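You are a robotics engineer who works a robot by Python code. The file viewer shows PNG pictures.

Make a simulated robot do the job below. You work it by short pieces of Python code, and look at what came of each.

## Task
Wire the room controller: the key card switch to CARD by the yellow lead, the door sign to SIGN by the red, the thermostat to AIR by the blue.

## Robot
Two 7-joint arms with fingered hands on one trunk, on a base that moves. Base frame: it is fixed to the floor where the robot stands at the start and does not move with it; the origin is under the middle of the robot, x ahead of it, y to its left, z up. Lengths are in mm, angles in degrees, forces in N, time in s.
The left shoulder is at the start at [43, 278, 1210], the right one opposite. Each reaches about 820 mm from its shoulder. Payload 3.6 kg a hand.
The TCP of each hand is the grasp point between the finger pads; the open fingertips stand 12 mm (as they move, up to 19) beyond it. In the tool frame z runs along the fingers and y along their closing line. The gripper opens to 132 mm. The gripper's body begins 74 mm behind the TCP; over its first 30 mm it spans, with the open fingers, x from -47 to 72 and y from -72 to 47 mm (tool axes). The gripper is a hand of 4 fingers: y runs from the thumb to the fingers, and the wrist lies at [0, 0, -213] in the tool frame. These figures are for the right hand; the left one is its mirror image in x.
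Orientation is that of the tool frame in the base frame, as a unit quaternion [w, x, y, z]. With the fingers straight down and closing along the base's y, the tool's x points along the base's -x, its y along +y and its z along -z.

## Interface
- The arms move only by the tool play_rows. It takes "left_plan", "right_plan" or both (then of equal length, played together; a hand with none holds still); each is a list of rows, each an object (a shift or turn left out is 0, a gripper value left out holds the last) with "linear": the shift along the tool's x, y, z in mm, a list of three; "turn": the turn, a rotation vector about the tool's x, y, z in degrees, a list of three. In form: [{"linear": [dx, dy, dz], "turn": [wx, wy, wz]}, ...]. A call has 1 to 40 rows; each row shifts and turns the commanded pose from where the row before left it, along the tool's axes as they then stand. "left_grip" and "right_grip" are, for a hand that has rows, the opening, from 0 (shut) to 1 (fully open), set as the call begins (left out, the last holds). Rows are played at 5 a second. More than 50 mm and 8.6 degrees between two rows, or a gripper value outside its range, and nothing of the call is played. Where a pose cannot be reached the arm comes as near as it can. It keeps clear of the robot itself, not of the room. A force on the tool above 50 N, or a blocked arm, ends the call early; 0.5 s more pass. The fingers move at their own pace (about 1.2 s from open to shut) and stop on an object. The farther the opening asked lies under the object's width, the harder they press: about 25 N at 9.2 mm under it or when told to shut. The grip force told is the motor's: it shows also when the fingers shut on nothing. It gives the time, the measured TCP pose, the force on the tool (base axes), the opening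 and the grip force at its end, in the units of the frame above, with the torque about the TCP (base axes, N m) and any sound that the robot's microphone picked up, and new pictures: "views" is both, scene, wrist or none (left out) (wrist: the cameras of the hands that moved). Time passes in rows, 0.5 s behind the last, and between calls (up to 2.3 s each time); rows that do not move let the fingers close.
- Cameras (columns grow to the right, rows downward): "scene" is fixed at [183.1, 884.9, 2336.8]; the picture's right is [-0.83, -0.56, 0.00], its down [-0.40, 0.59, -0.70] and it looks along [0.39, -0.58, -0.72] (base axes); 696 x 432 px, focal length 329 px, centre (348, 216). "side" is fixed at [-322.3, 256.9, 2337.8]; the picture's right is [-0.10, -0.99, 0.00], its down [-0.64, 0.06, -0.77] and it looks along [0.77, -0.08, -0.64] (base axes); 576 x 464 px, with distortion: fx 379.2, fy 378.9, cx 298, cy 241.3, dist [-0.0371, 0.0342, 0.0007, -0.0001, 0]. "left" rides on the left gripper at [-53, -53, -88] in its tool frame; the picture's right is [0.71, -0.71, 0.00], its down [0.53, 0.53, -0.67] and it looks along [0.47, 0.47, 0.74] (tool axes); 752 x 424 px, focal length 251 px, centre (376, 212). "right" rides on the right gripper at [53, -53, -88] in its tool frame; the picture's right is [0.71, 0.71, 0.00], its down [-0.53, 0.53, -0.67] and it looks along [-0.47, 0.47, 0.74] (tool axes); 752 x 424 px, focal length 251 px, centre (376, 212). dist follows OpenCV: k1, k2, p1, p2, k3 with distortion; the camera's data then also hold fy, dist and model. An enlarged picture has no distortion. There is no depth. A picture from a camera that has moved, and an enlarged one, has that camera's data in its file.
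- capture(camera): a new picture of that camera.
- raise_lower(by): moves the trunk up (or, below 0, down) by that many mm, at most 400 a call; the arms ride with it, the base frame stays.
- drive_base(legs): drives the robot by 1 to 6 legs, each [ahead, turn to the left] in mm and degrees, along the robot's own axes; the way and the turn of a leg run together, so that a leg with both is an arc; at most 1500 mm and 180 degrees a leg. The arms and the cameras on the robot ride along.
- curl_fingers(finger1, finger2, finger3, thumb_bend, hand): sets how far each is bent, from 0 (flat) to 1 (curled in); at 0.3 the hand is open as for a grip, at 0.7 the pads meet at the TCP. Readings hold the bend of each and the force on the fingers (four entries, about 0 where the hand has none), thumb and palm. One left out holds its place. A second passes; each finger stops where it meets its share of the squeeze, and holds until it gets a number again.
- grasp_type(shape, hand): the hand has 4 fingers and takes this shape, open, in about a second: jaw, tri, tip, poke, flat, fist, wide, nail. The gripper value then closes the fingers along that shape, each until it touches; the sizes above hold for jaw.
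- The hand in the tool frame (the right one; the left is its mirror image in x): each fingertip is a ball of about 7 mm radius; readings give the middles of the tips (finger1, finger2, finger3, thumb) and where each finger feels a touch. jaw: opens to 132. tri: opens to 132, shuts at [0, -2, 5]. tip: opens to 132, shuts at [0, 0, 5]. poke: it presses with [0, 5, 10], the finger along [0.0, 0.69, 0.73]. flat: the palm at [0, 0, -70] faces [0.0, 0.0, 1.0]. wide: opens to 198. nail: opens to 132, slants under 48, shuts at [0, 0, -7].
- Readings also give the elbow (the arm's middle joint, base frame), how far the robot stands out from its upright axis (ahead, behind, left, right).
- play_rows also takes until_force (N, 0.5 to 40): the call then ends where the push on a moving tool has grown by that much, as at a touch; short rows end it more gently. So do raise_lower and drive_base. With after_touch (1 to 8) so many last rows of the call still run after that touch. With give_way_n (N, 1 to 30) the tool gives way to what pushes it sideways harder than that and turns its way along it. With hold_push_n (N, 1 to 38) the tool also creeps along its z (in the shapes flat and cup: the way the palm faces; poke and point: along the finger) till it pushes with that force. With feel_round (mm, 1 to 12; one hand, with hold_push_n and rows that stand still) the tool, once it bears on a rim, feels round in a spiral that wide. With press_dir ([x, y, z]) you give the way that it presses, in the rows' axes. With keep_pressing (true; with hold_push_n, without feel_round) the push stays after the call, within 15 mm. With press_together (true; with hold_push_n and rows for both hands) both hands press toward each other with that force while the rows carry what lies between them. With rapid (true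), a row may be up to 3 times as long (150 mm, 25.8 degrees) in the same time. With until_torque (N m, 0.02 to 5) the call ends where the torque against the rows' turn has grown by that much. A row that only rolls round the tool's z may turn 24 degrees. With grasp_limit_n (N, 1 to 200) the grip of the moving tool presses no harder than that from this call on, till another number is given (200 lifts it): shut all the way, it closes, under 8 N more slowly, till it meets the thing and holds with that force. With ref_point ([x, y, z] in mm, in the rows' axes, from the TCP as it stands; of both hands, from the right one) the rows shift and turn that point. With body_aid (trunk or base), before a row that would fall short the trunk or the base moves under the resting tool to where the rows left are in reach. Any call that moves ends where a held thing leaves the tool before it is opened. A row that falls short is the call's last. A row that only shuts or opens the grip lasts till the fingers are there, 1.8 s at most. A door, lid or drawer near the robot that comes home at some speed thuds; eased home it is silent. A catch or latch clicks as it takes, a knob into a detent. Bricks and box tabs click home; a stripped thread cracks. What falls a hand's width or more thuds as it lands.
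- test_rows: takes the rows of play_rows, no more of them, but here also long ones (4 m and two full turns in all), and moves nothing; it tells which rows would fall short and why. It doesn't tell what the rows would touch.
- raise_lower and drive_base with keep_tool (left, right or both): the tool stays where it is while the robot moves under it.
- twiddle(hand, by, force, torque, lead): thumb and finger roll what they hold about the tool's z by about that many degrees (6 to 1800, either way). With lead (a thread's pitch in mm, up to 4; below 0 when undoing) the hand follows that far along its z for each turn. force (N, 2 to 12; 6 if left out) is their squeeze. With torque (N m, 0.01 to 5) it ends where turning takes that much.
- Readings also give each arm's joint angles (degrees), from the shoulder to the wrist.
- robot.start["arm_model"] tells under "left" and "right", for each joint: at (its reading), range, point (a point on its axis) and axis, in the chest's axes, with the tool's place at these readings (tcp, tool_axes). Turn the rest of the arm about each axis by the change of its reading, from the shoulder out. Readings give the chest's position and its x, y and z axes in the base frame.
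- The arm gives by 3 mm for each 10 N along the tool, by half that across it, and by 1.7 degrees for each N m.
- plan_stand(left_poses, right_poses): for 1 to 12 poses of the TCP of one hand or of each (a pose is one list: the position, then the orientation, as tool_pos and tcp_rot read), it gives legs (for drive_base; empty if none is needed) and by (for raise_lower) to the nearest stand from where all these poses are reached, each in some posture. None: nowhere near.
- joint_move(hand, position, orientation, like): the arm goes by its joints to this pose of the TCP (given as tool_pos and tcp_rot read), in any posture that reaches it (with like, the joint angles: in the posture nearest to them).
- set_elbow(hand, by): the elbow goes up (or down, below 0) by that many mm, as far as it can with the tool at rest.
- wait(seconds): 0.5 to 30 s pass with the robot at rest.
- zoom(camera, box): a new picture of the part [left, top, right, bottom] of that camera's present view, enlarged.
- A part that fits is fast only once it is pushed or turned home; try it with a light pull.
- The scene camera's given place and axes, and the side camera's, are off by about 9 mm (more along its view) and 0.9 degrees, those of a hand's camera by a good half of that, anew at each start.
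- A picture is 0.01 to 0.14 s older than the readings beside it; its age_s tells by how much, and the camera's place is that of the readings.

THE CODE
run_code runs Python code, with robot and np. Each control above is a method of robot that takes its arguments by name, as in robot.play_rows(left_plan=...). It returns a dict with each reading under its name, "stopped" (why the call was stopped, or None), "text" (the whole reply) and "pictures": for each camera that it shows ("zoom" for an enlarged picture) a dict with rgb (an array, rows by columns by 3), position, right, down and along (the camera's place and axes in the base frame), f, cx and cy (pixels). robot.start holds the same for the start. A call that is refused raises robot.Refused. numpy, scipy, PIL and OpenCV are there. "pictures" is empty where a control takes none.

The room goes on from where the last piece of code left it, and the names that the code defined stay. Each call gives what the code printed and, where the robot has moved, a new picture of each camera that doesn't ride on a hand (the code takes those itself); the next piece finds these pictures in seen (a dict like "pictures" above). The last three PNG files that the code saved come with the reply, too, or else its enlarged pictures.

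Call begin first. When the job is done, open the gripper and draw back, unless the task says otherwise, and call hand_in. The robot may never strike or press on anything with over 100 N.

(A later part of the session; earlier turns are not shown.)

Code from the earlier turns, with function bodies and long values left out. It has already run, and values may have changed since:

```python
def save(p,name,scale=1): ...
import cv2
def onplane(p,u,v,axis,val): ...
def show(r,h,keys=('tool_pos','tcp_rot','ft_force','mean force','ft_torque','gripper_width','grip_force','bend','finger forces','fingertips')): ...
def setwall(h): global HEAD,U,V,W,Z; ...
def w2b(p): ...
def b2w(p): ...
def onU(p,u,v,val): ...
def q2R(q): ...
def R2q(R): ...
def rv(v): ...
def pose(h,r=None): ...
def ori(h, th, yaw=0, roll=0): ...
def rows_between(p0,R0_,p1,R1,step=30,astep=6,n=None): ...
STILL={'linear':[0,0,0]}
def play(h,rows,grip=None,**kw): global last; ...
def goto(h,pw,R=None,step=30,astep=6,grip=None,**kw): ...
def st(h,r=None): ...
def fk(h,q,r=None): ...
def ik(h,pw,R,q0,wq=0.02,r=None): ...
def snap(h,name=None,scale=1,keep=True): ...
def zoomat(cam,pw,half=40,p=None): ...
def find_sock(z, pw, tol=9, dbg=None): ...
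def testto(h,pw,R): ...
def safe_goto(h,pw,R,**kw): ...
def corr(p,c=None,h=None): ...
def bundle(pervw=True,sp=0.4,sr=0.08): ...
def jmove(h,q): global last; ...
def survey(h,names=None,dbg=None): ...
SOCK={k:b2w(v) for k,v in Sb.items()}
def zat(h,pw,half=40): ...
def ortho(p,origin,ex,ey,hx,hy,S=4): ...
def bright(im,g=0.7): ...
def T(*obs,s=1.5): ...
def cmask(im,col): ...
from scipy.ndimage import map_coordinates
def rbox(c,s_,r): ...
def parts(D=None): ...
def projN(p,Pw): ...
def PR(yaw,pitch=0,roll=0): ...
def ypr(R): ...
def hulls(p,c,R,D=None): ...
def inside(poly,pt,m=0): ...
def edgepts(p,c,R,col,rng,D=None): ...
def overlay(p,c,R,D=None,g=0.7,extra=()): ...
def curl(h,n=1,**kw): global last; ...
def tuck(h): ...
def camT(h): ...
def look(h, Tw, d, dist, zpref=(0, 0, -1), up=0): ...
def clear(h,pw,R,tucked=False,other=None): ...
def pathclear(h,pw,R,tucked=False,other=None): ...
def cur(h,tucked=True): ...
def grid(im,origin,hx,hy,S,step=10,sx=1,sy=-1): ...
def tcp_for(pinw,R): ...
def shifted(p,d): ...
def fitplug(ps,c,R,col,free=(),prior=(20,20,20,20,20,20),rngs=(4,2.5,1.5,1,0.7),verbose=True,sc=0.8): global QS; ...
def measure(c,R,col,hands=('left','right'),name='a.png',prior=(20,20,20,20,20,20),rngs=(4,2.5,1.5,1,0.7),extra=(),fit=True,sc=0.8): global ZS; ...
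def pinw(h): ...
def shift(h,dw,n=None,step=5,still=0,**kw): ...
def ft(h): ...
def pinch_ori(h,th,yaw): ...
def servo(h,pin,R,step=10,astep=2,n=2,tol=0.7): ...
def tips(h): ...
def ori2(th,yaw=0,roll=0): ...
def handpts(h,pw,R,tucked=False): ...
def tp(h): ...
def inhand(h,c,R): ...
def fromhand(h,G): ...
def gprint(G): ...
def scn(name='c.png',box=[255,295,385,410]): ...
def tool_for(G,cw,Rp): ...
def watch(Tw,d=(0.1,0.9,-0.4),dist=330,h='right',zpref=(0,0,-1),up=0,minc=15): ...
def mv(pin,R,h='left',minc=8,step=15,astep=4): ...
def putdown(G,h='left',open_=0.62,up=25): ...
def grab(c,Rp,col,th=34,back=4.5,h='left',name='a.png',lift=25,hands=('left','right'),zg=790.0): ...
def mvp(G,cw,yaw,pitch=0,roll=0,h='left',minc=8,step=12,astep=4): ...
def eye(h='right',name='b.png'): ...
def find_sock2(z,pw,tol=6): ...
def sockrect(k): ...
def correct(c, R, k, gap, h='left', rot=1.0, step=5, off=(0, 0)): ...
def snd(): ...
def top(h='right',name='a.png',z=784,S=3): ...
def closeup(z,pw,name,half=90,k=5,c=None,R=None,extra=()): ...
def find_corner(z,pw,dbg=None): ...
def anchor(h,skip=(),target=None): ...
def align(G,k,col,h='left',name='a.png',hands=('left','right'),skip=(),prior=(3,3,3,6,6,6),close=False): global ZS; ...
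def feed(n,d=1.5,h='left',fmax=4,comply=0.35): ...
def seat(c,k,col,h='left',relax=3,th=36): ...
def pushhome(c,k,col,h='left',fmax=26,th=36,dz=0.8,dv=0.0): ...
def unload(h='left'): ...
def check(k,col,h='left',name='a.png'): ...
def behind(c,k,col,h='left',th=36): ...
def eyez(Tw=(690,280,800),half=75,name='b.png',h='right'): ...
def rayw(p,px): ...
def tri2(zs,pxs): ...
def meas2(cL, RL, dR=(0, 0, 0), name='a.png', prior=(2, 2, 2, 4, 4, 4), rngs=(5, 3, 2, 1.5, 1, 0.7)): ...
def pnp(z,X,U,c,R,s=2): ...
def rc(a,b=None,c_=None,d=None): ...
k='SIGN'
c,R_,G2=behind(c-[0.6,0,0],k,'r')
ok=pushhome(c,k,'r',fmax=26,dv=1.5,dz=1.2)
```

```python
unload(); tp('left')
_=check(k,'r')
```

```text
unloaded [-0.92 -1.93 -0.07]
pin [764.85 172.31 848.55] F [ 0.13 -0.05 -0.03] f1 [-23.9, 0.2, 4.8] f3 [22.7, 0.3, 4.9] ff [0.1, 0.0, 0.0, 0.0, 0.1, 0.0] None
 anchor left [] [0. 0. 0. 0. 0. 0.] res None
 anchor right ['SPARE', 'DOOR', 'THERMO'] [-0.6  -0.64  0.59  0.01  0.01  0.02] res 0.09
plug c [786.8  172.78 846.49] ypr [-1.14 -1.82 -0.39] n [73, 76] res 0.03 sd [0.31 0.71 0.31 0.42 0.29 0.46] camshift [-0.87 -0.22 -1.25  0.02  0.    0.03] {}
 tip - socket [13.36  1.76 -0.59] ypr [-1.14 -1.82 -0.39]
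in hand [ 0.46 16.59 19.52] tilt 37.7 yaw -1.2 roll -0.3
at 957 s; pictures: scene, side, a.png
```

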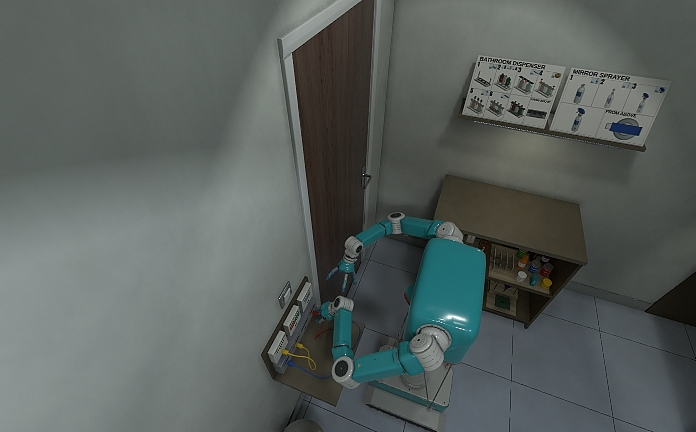

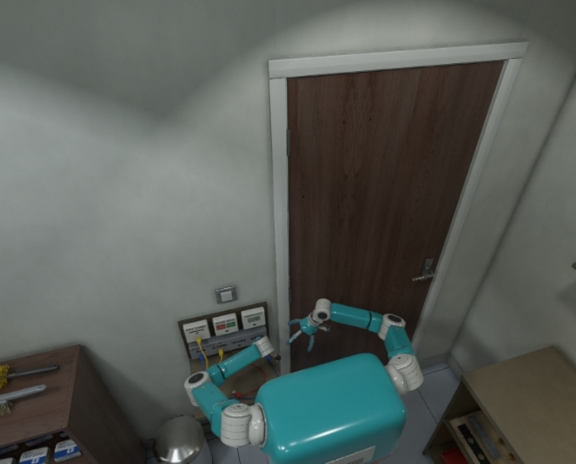

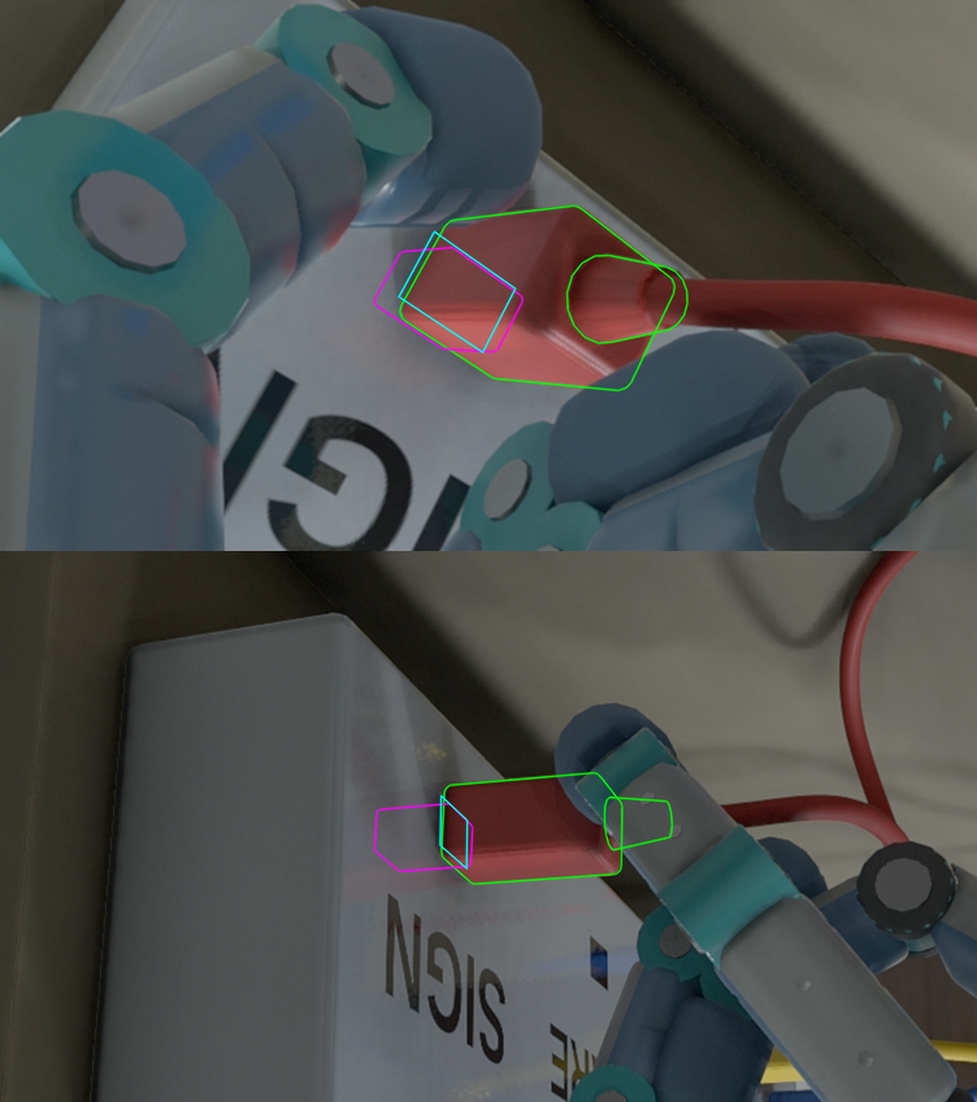

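```python
shift('left',(-10,0,30),step=6); shift('left',(-55,0,50),step=15)
mv([640,300,920],ori2(36,20),step=15)
watch((670,270,800),d=(0.15,0.65,-0.74),dist=420,zpref=(0,-0.2,-1))
top(name='a.png'); eyez((650,270,800),70,'b.png'); scn('c.png')
```

```text
{'other': 53, 'ctrl': 99, 'dev': 105} left t 963.0 w [638.82 299.23 925.2 ] z [ 0.55  0.2  -0.81] x [-0.34  0.94  0.  ] F [ 0.82 -0.48 -0.3 ] J [  42.   52.  -57.  135.   27. -104.   94.] elb [ 454.  537. 1068.]
watch [ 621.93   76.64 1018.32] {'frame': 41, 'other': 52, 'wall': 56}
right t 965.5 w [ 623.17   72.81 1017.1 ] z [ 0.04 -0.01 -1.  ] x [-0.83 -0.56 -0.03] F [-0.22 -0.21 -0.05] J [  84.   18.  -64.   94.   82. -100.  -33.] elb [ 593. -210. 1187.]
at 966 s; pictures: scene, side, a.png, b.png, c.png
```

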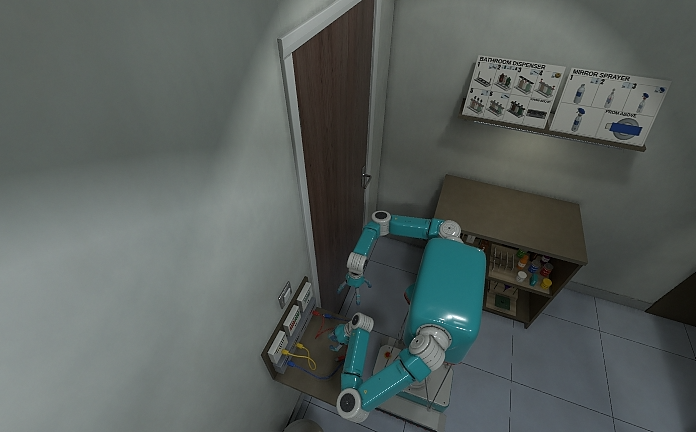

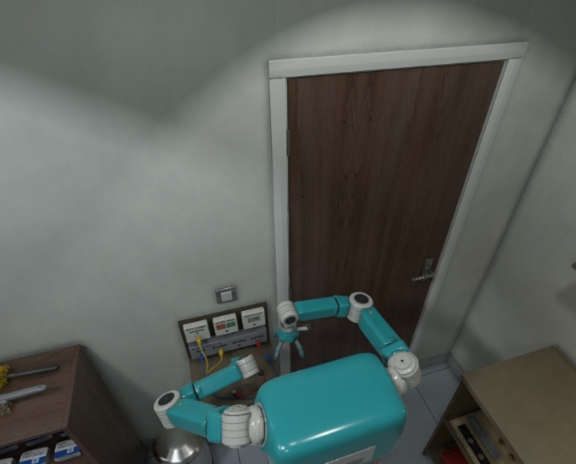

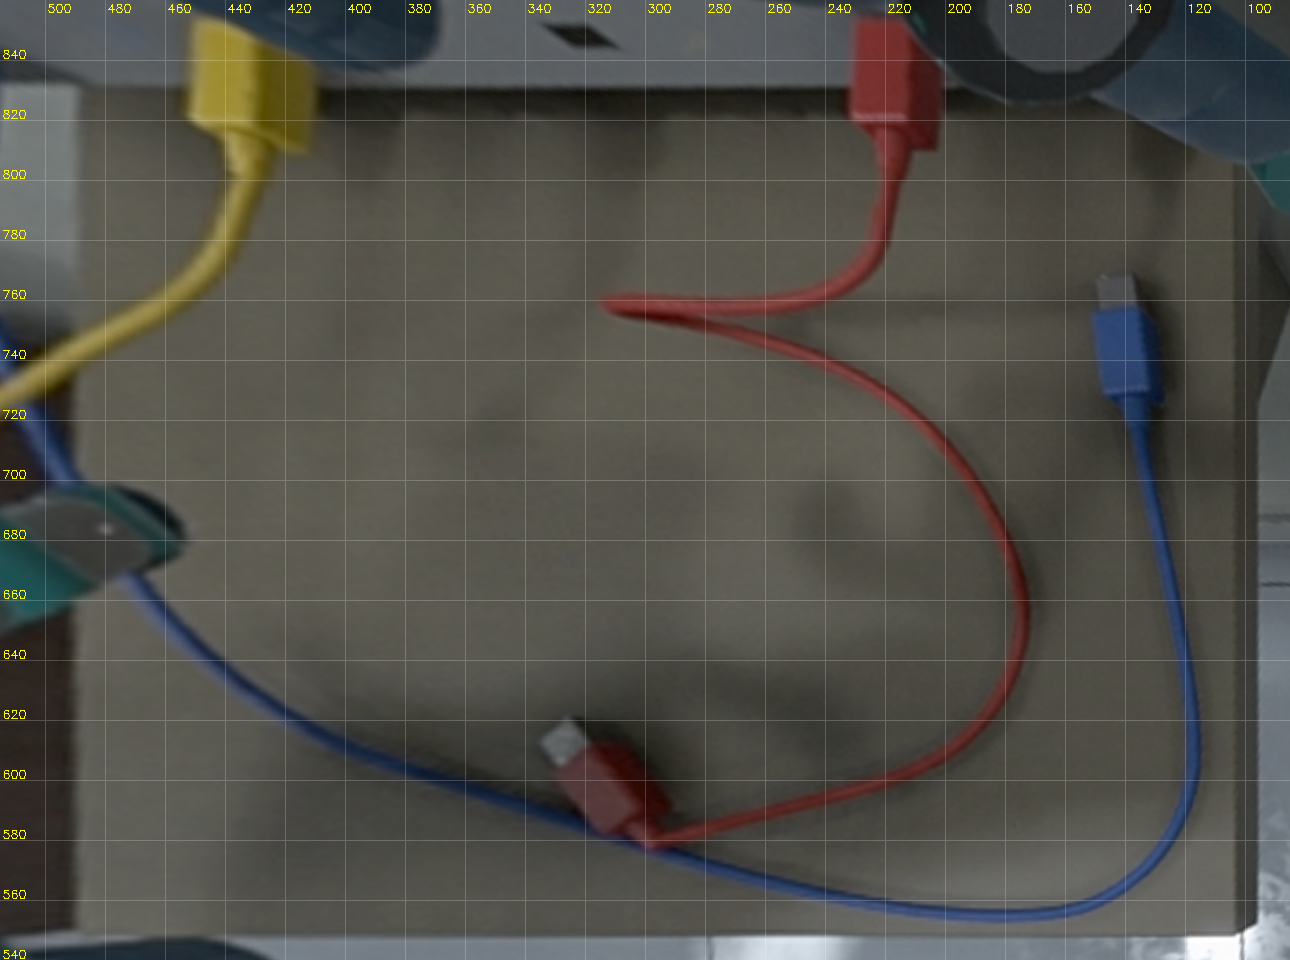

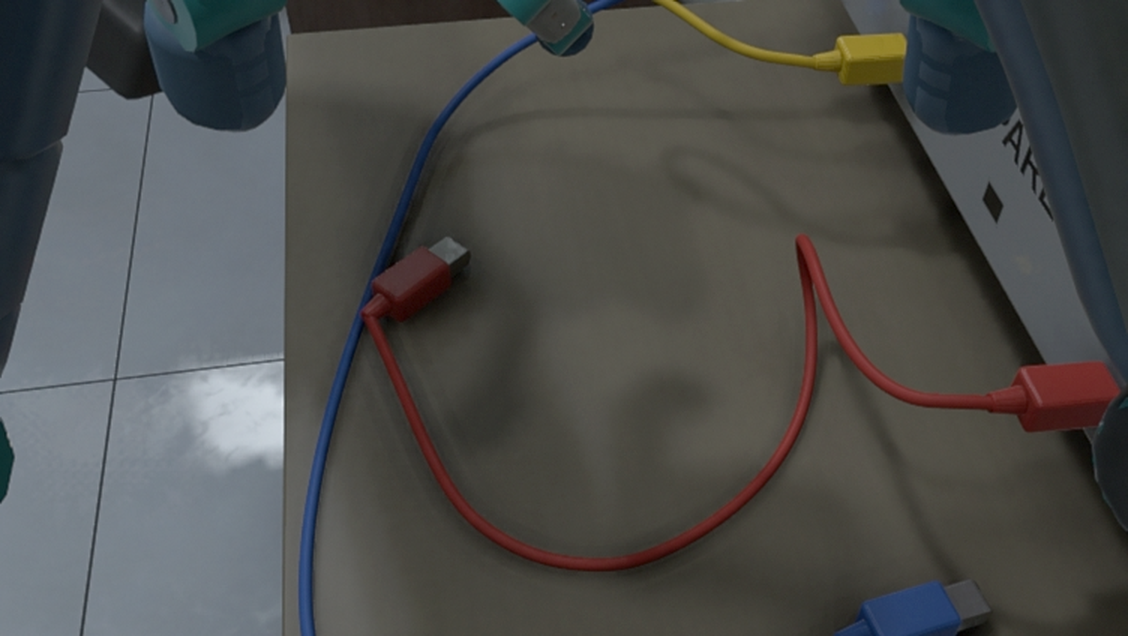

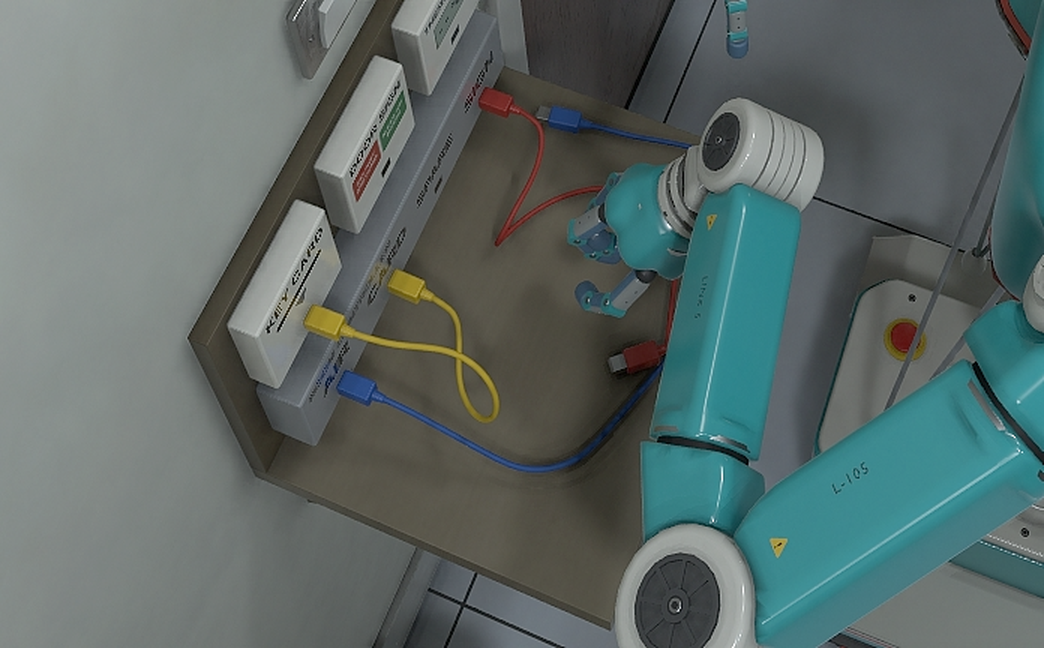

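```python
watch((600,310,795),d=(0.1,0.82,-0.56),dist=330)
c,R_=measure(np.array([598,311,786.]),PR(40),'r',hands=('right',),prior=(9,9,0.3,1,1,20),rngs=(6,4,2.5,1.5,1,0.7))
for th in (36,32):
    R=ori2(th,ypr(R_)[0]); p0,R0_=pose('left')
    rows=rows_between(p0,R0_,w2b(tcp_for([c[0]-3,c[1]-3,850],R)),R,40,8)+rows_between(w2b(tcp_for([c[0]-3,c[1]-3,850],R)),R,w2b(tcp_for([c[0]-3,c[1]-3,790],R)),R,40,8)
    print(th,robot.test_rows(left_plan=rows)['text'][:500])
```

```text
watch [575.87 140.64 909.01] {'other': 5, 'shelf': 105, 'dev': 122}
NOT MOVED
plug c [596.58 308.95 785.89] ypr [39.72 -0.46  0.1 ] n [78] res 0.05 sd [0.8  1.04 0.29 0.83 0.67 0.55] camshift [0.01 0.02 0.76] {}
36 every row is in reach
left fingertips at the last pose, as now bent (base frame): [[535.0, 410.0, 789.0], [504.0, 407.0, 805.0], [499.0, 439.0, 789.0], [513.0, 418.0, 836.0]]
32 every row is in reach
left fingertips at the last pose, as now bent (base frame): [[535.0, 410.0, 789.0], [504.0, 408.0, 806.0], [499.0, 439.0, 789.0], [514.0, 421.0, 837.0]]
at 966 s; pictures: scene, side, a.png
```

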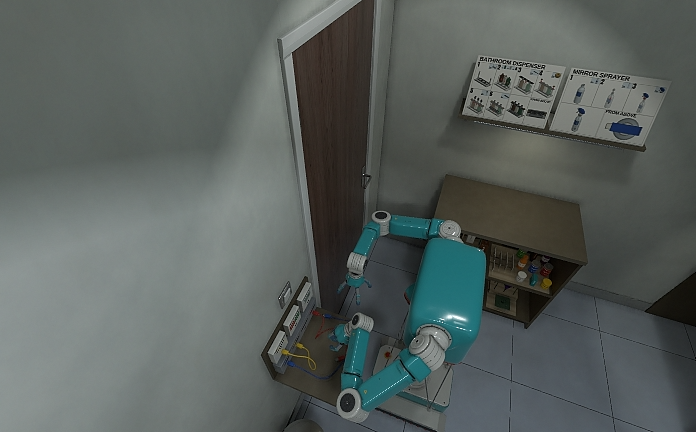

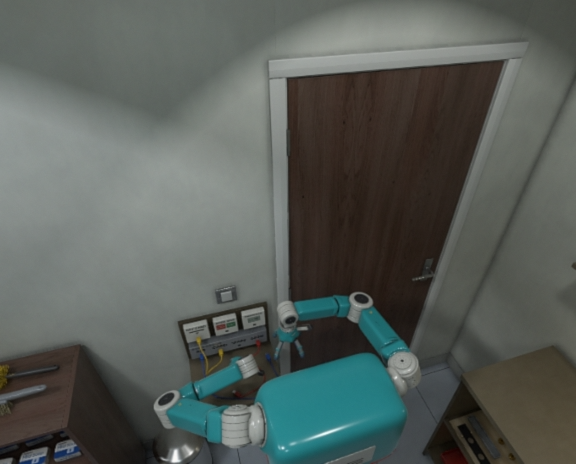

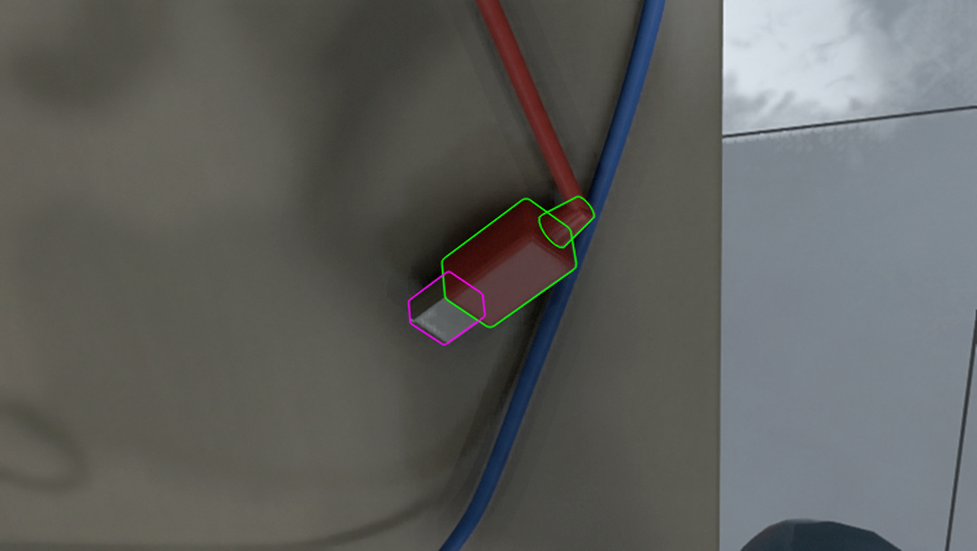

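```python
watch((600,310,795),d=(-0.2,0.85,-0.5),dist=370)
curl('left',1,finger1=0.63,finger3=0.63)
mv([594,307,860],ori2(35,39.7),step=10,astep=3); mv([594,307,815],ori2(35,39.7),step=8)
c,R_=measure(c,PR(39.7),'r',prior=(9,9,1,3,3,20),name=None)
zs=QS; save(np.vstack([overlay(z,c,R_) for z in zs]),'a.png',1.3)
# height of the blue cable: centre lines of both views cut by planes z
def cableline(z,col,zz,vs,ulo,uhi):
    M=cv2.GaussianBlur(cmask(z['rgb'],col),(0,0),1.2); out=[]
    for v in vs:
        us=np.arange(ulo,uhi,0.2); uv=projN(z,np.c_[us,us*0+v,us*0+zz]); m=map_coordinates(M,[uv[:,1]-.5,uv[:,0]-.5],order=1)>0.55
        out.append(round(us[m].mean(),1) if m.sum()>5 else None)
    return out
for zz in (781,783,785,788): print(zz,[cableline(z,'b',zz,(315,325,335),570,605) for z in zs])
```

```text
watch [645.63 101.01 915.62] {'other': 38, 'ctrl': 102, 'shelf': 113}
right t 968.0 w [644.38 102.22 917.3 ] z [-0.08  0.31 -0.95] x [-0.54 -0.81 -0.22] F [0.06 0.21 0.  ] J [ 69.  18. -65.  88.  77. -78. -70.] elb [ 577. -241. 1107.]
{'other': 29, 'shelf': 73, 'ctrl': 145} left t 971.4 w [592.74 306.11 864.7 ] z [ 0.45  0.37 -0.81] x [-0.64  0.77  0.  ] F [ 0.2  -0.04 -0.7 ] J [  35.   44.  -63.  132.   17. -115.  112.] elb [ 437.  515. 1014.]
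{'shelf': 28, 'other': 33, 'ctrl': 179} left t 973.0 w [591.15 304.41 816.6 ] z [ 0.45  0.36 -0.82] x [-0.64  0.77 -0.  ] F [-0.15  0.24  0.7 ] J [  32.   43.  -66.  126.   12. -108.  112.] elb [422. 506. 997.]
plug c [596.75 308.52 785.39] ypr [38.98  0.72 -1.21] n [88, 80] res 0.05 sd [0.57 0.72 0.54 0.63 0.37 0.4 ] camshift [-0.49  0.68 -0.4   0.49 -0.68  0.72] {}
781 [[np.float64(581.0), np.float64(584.3), np.float64(587.7)], [None, None, np.float64(587.1)]]
783 [[np.float64(581.3), np.float64(584.6), np.float64(588.1)], [None, None, None]]
785 [[np.float64(581.6), np.float64(585.0), np.float64(588.4)], [None, None, None]]
788 [[np.float64(582.2), np.float64(585.6), np.float64(589.0)], [None, None, None]]
at 973 s; pictures: scene, side, a.png
```

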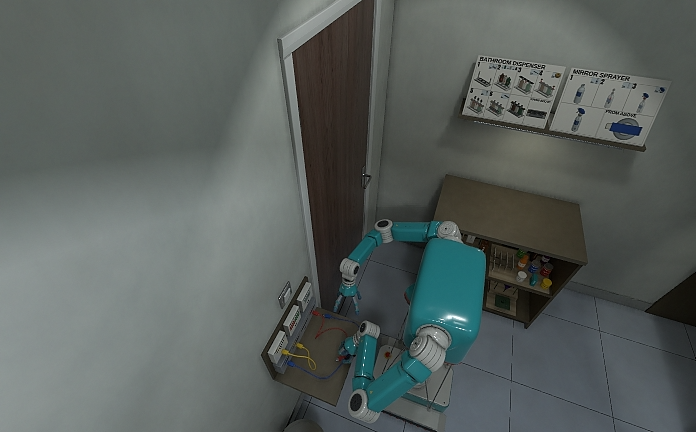

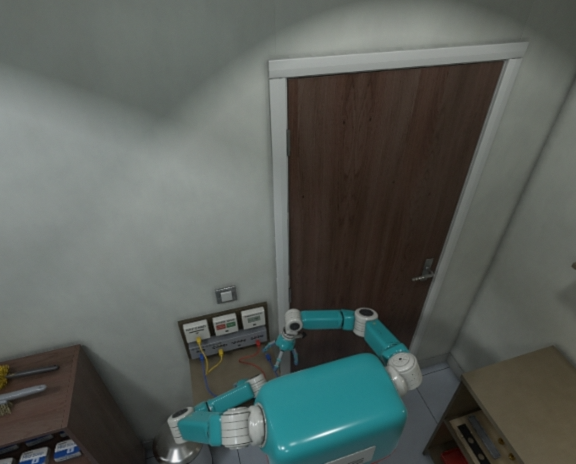

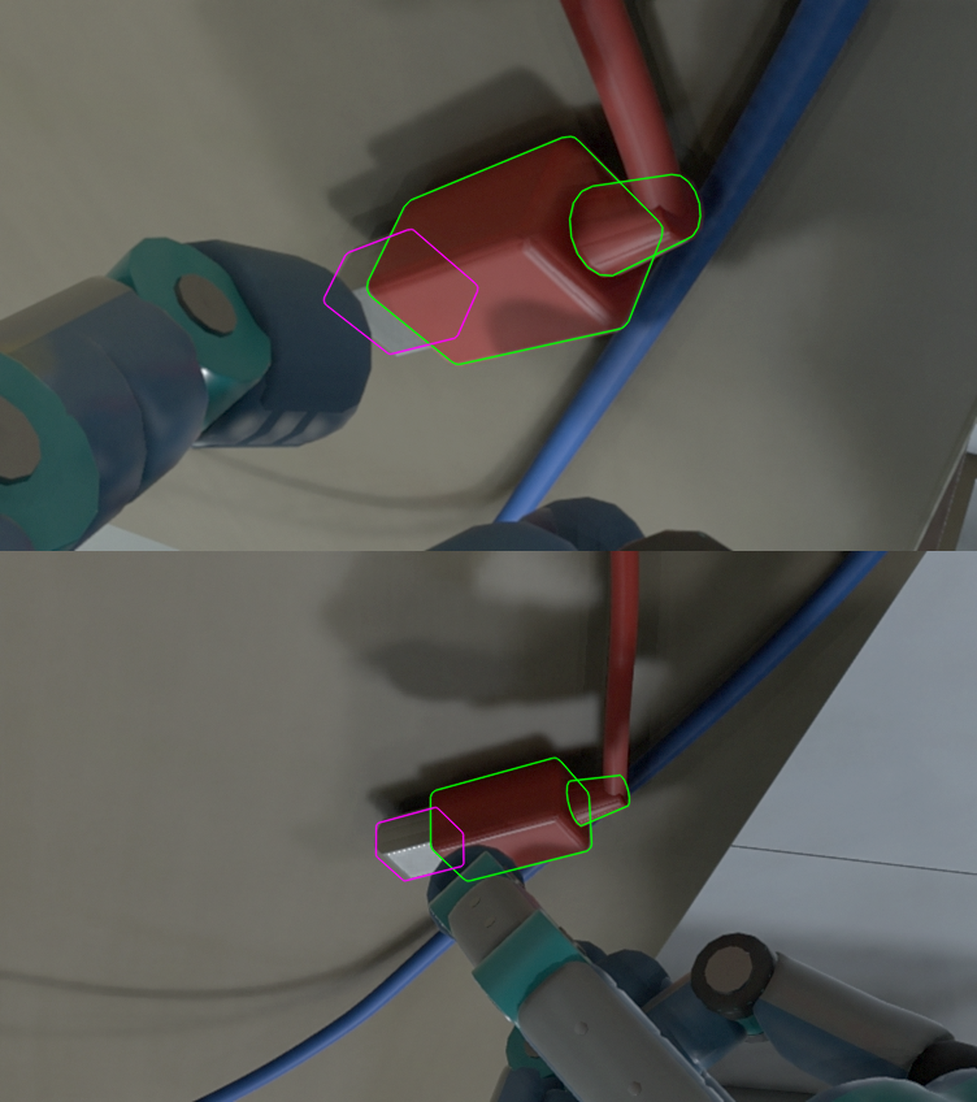

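```python
c[2]=785.8
G=grab(c,PR(39.2),'r',th=37,back=5,zg=790.2,lift=22)
eyez((610,300,805),55,'b.png')
```

```text
pin [593.09 306.08 800.68] want [592.87 305.36 801.  ]
est [593.12 305.36 790.08] pin [594.02 306.09 789.39] F [0.51 0.46 1.62] f1 [-17.5, -0.1, 4.6] f3 [18.6, 0.4, 4.9] ff [0.0, 0.1, 0.0, 0.1, 0.0, 0.0] None
pin [593.84 306.23 789.39] F [0.4  0.7  2.12] f1 [-17.2, -0.2, 5.7] f3 [16.8, -0.1, 4.6] ff [0.1, 0.1, 0.0, 0.1, 0.0, 0.0] None
pin [591.36 306.55 791.49] F [-0.83  1.22  3.36] f1 [-14.2, -0.7, 6.7] f3 [16.3, 0.2, 6.3] ff [0.3, 0.0, 0.1, 0.0, 0.0, 0.0] None
pin [592.34 304.4  790.19] F [-0.68  1.02  2.56] f1 [-11.0, 0.6, 2.5] f3 [13.2, -0.5, 4.8] ff [8.5, 0.0, 7.9, 0.1, 0.1, 0.0] [[-6.4, 0.1, 4.1], None, [9.6, 0.6, 3.6], None]
pin [595.09 303.49 811.98] F [ 0.07 -0.43  0.46] f1 [-11.0, 0.6, 2.5] f3 [13.2, -0.5, 4.8] ff [8.3, 0.0, 8.2, 0.0, 0.0, 0.0] [[-5.9, -0.3, 4.6], None, [9.2, 0.4, 4.5], None]
plug c [594.94 310.69 807.8 ] ypr [39.71 -1.17 -5.  ] n [34, 44] res 0.05 sd [0.57 0.97 0.68 0.77 0.48 0.9 ] camshift [ 0.13  0.24 -0.56  0.19 -0.45  0.54] {}
in hand [ 5.65  1.06 11.01] tilt 37.6 yaw 0.9 roll -5.3
at 987 s; pictures: scene, side, a.png, b.png
```

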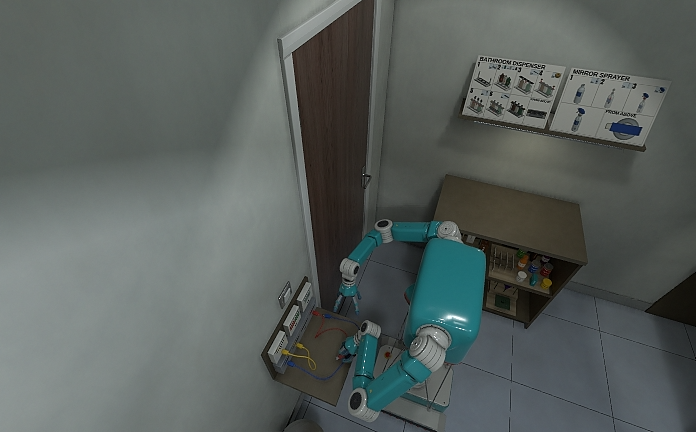

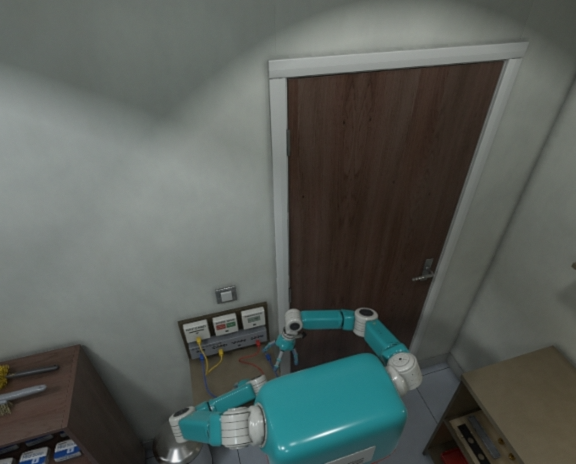

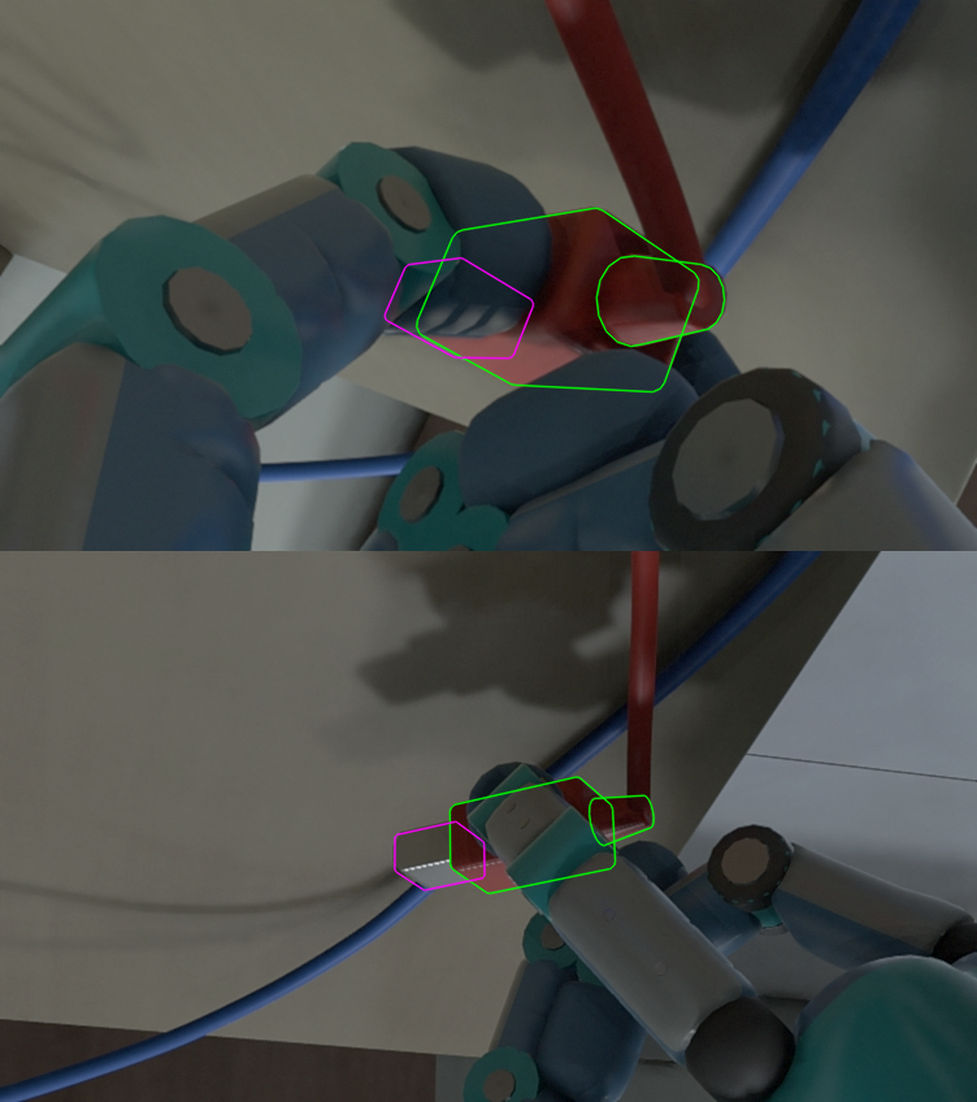

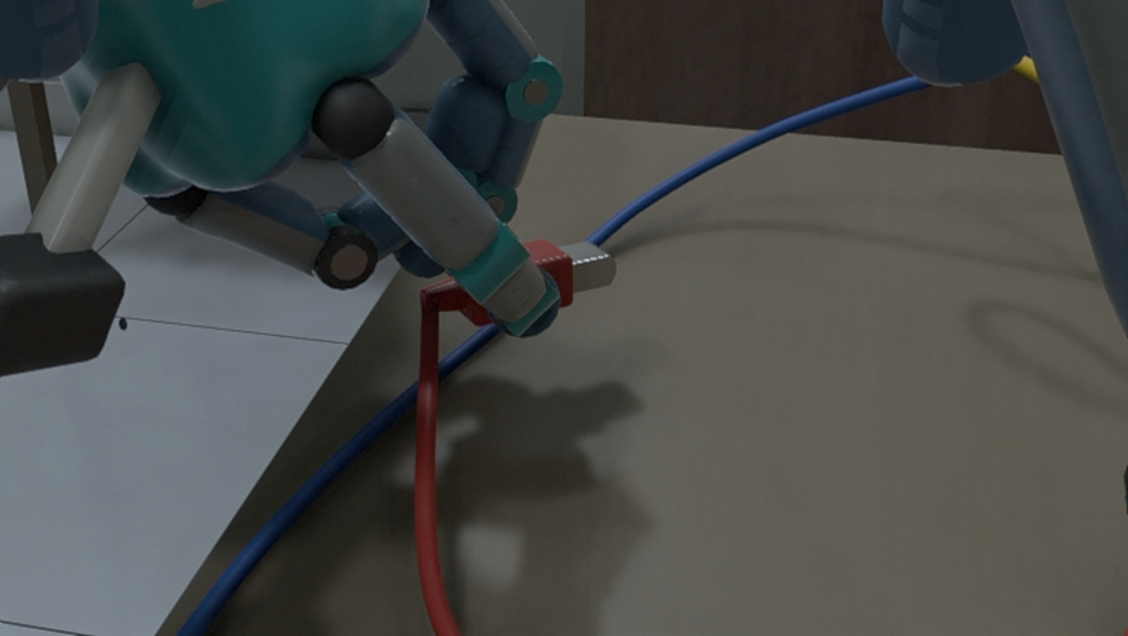

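```python
watch((650,290,795),d=(0.15,0.85,-0.5),dist=360)
mvp(G,(640,295,803),10,step=6,astep=3)
c,R_=putdown(G,up=20)
c,R_=measure(np.array([c[0],c[1],786]),PR(10),'r',prior=(9,9,1,3,3,20),rngs=(6,4,2.5,1.5,1,0.7))
eyez((660,270,805),70,'b.png')
```

```text
watch [611.04  89.09 911.68] {'other': 48, 'ctrl': 102, 'shelf': 114}
right t 989.1 w [609.9   88.73 913.  ] z [ 0.05  0.31 -0.95] x [-0.82 -0.53 -0.22] F [-0.31 -0.43  0.26] J [ 66.  22. -67. 103.  66. -79. -35.] elb [ 569. -265. 1090.]
{'shelf': 18, 'other': 50, 'ctrl': 152} left t 991.5 w [631.58 289.74 810.2 ] z [ 0.6   0.18 -0.78] x [-0.17  0.98  0.09] F [ 0.31  0.96 -0.3 ] J [ 39.  49. -76. 124.   9. -89.  93.] elb [ 441.  528. 1040.]
STOPPED stopped in row 8 (left hand): the force on the tool changed by as much as was asked; the commanded pose now lies on the row's line, as far along as the tool got
pin [636.45 290.02 788.27] F [0.55 0.19 1.2 ] f1 [-11.0, 0.6, 2.5] f3 [13.2, -0.5, 4.8] ff [8.4, 0.1, 8.8, 0.0, 0.0, 0.1] [[-5.2, -0.1, 3.0], None, [10.2, -0.2, 4.4], None]
pin [635.01 288.87 788.38] F [-0.06  0.05  1.13] f1 [-17.1, 0.1, 4.5] f3 [19.8, 0.0, 4.2] ff [3.2, 0.0, 0.0, 0.1, 0.0, 0.1] [[-15.1, -3.9, 11.8], None, None, None]
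plug c [638.53 293.45 785.69] ypr [ 9.88  0.33 -0.36] n [80, 61] res 0.05 sd [0.6  0.74 0.54 0.74 0.39 0.48] camshift [-0.01  0.16 -0.54  0.02 -0.14  0.74] {}
at 998 s; pictures: scene, side, a.png, b.png
```

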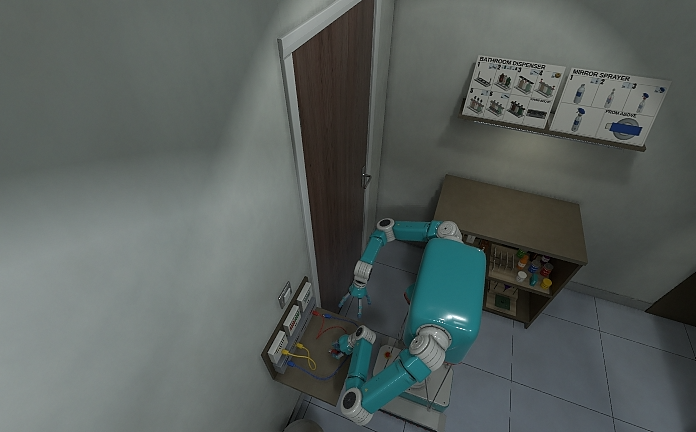

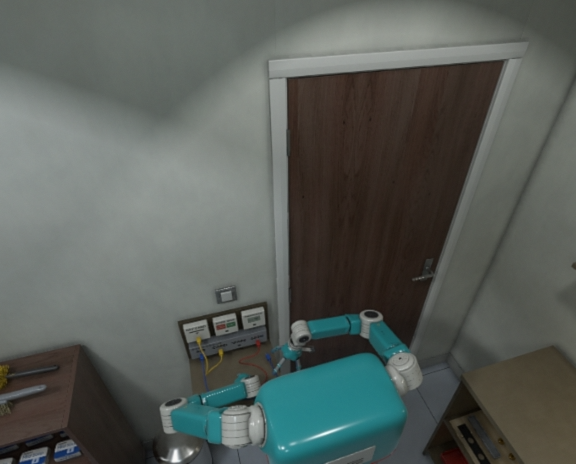

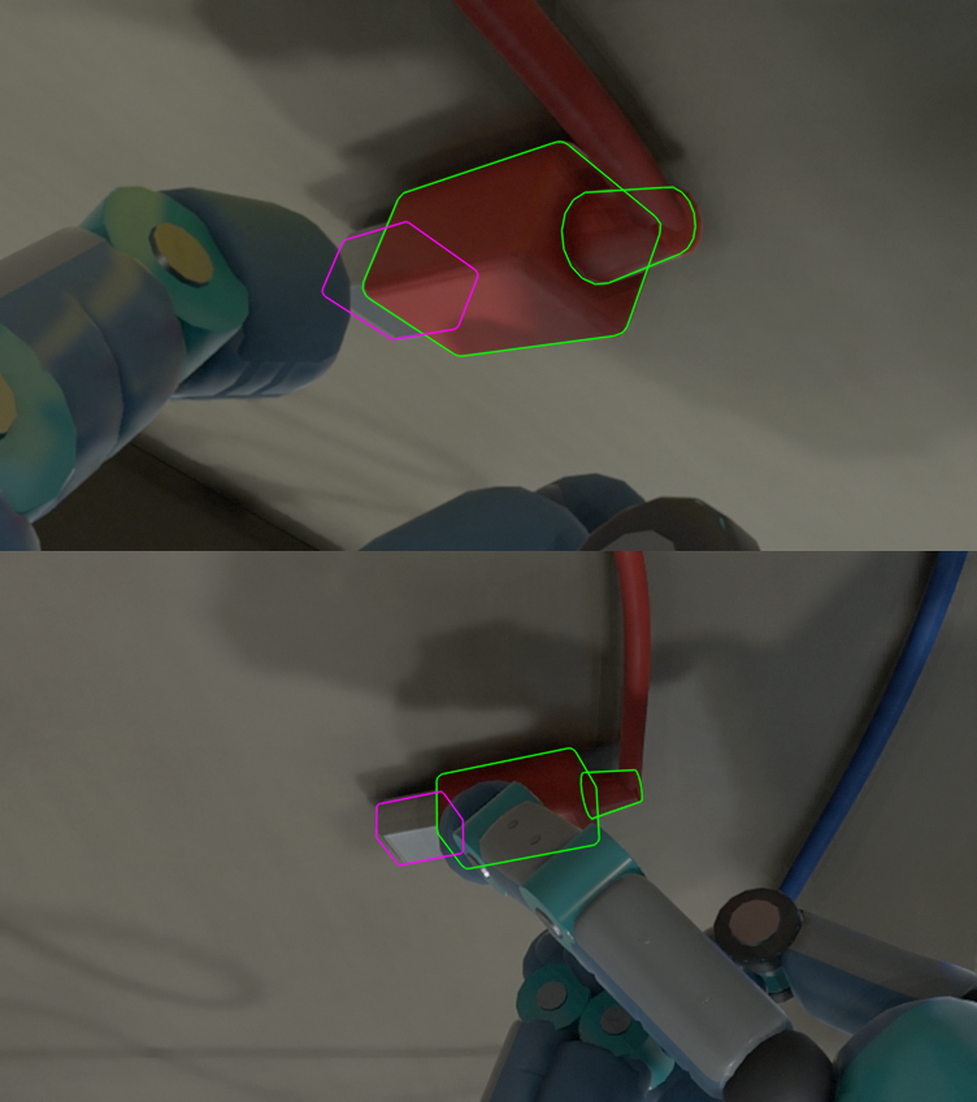

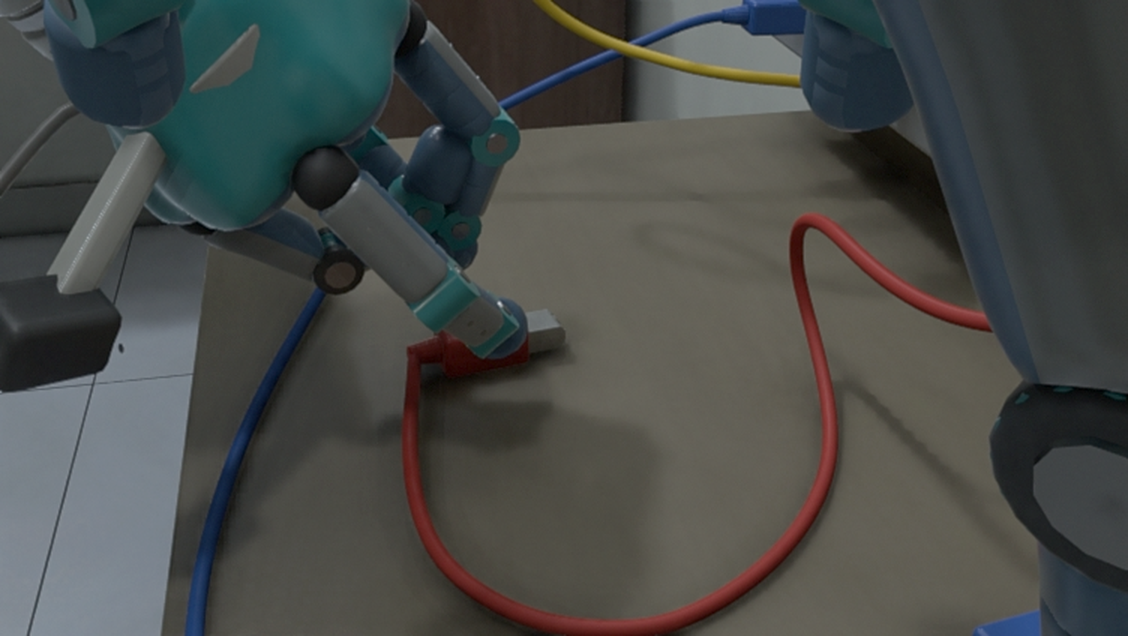

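```python
G=grab(c,PR(9.9),'r',th=37,back=5,zg=789.8,lift=25)
```

```text
pin [634.52 293.04 801.31] want [633.61 292.59 801.  ]
est [633.36 292.63 789.64] pin [632.63 292.32 788.71] F [ 0.17 -0.22  0.19] f1 [-17.9, 0.2, 4.7] f3 [18.5, -0.1, 4.7] ff [0.0, 0.1, 0.0, 0.0, 0.1, 0.0] None
pin [632.73 292.3  788.81] F [-0.23  0.03  0.08] f1 [-17.1, 0.1, 4.6] f3 [16.3, 0.5, 4.7] ff [0.0, 0.0, 0.0, 0.0, 0.0, 0.0] None
pin [632.73 292.3  788.81] F [-0.16  0.07  0.46] f1 [-13.7, 0.8, 4.8] f3 [14.4, -0.1, 6.4] ff [1.3, 0.0, 1.2, 0.0, 0.1, 0.1] [[-7.2, 0.9, 5.4], None, [9.3, -0.3, 6.4], None]
pin [632.73 292.3  788.71] F [-0.26 -0.22  0.1 ] f1 [-11.4, -0.1, 3.3] f3 [13.6, -0.1, 5.4] ff [7.9, 0.0, 7.8, 0.1, 0.0, 0.0] [[-6.8, 0.4, 4.8], None, [9.4, 0.7, 4.6], None]
pin [633.31 292.18 813.91] F [-0.09 -0.2  -0.27] f1 [-11.4, -0.1, 3.3] f3 [13.6, -0.1, 5.4] ff [7.8, 0.1, 7.7, 0.0, 0.1, 0.0] [[-7.1, -0.1, 5.7], None, [9.5, -0.4, 4.8], None]
plug c [637.67 295.01 811.73] ypr [ 7.76  0.05 -1.66] n [31, 53] res 0.05 sd [0.66 0.86 0.66 0.74 0.55 0.9 ] camshift [ 0.05  0.14 -0.46  0.05 -0.26  0.4 ] {}
in hand [2.02 2.5  9.63] tilt 37.1 yaw -2.2 roll -1.9
at 1013 s; pictures: scene, side, a.png
```

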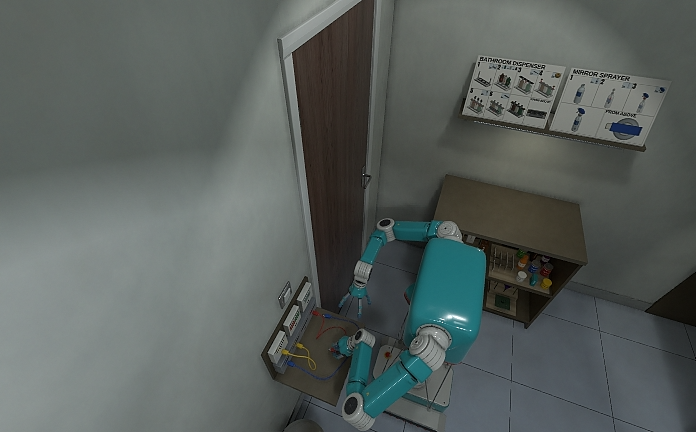

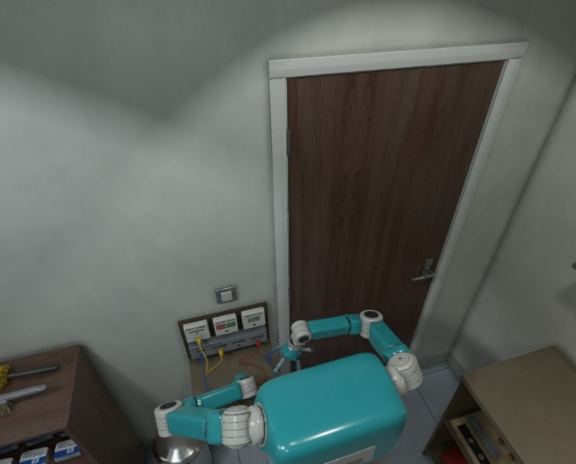

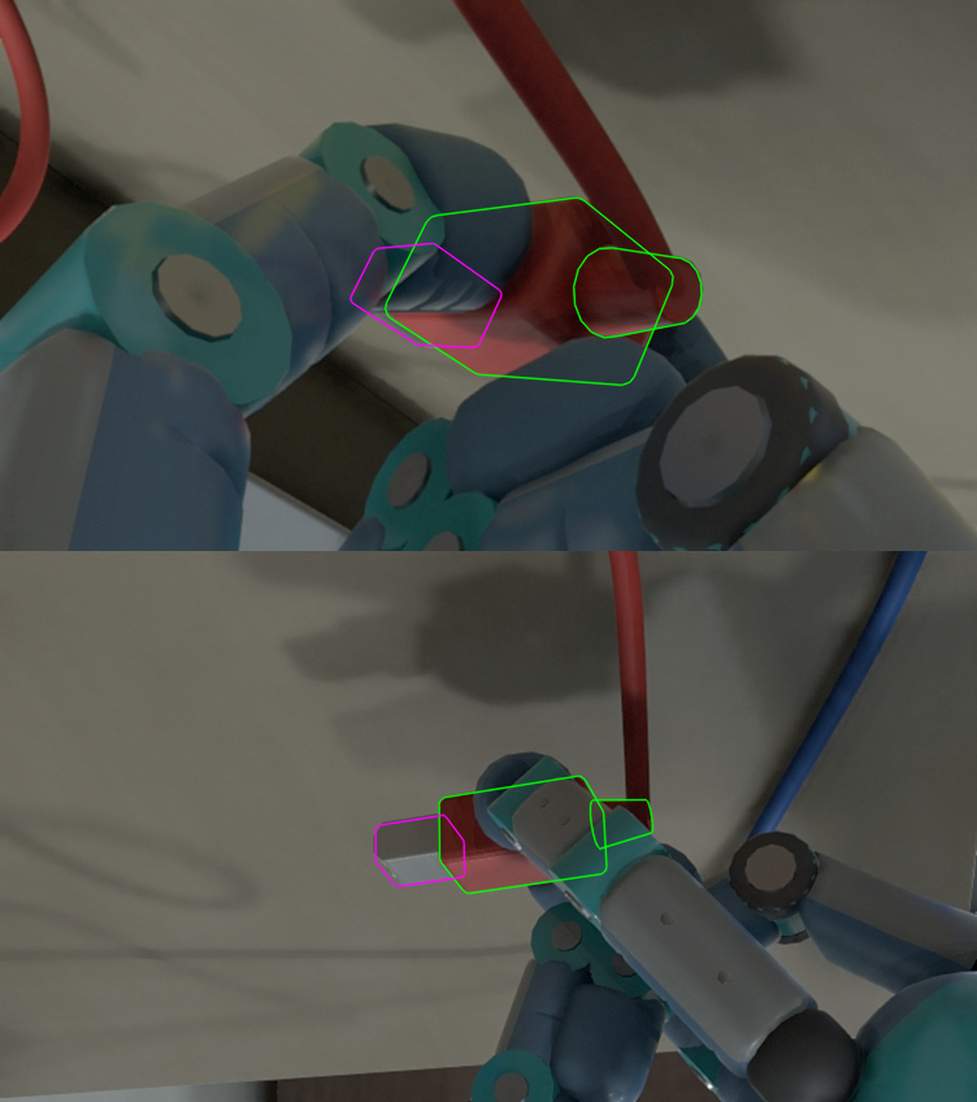

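```python
k='DOOR'
watch((720,290,900),d=(0.25,0.88,-0.38),dist=420)
mvp(G,(660,295,930),0,step=7,astep=2)
eyez((700,260,870),90,'c.png')
mvp(G,(SOCK[k][0]-58,SOCK[k][1],SOCK[k][2]),0,step=7,astep=2)
watch((795,300,945),d=(0.33,0.88,-0.33),dist=340)
play('left',[STILL]*2)
c,R_,G=align(G,k,'r')
eyez((720,260,880),100,'b.png')
```

```text
watch [ 641.93   27.81 1011.89] {'other': 66, 'dev': 115, 'shelf': 117}
right t 1015.3 w [ 642.84   28.01 1010.3 ] z [ 0.12  0.42 -0.9 ] x [-0.86 -0.42 -0.3 ] F [ 0.17 -0.11  0.17] J [ 67.  36. -55. 114.  74. -80. -34.] elb [ 566. -340. 1133.]
{'shelf': 26, 'other': 125, 'ctrl': 140} left t 1019.3 w [650.49 291.63 936.6 ] z [ 0.6   0.05 -0.8 ] x [-0.04  1.    0.03] F [ 0.8  -0.07  0.  ] J [ 50.  62. -64. 137.  32. -87.  85.] elb [ 455.  565. 1126.]
{'dev': 51, 'ctrl': 64, 'board': 75} left t 1022.9 w [748.01 296.76 959.9 ] z [ 0.61  0.05 -0.79] x [-0.03  1.    0.03] F [-0.19  0.55 -0.5 ] J [ 58.  59. -62. 118.  41. -79.  73.] elb [ 486.  544. 1141.]
watch [ 720.18  110.29 1014.9 ] {'dev': 22, 'board': 44, 'other': 49}
right t 1024.8 w [ 719.41  110.73 1018.6 ] z [ 0.17  0.45 -0.88] x [-0.88 -0.33 -0.34] F [ 0.21 -0.11 -0.01] J [ 75.  22. -55.  88.  72. -76. -38.] elb [ 589. -251. 1139.]
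 anchor left ['SPARE', 'DOOR-corner 8.4 1.0', 'THERMO'] [ 1.   -1.47  2.6   0.16  0.47  0.01] res 1.08
 anchor right ['SPARE', 'DOOR', 'THERMO'] [ 0.02 -0.62  0.35 -0.09  0.01  0.02] res 0.1
plug c [756.42 298.08 954.9 ] ypr [ 1.47 -1.14 -1.18] n [39, 63] res 0.09 sd [0.23 0.35 0.17 0.57 0.3  0.8 ] camshift [-0.21 -0.06 -0.44  0.21  0.07  0.44] {}
 tip - socket [-30.95  -1.75   2.71] ypr [ 1.47 -1.14 -1.18]
in hand [-0.22  3.75  9.26] tilt 38.4 yaw -0.4 roll -3.1
at 1025 s; pictures: scene, side, c.png, a.png, b.png
```

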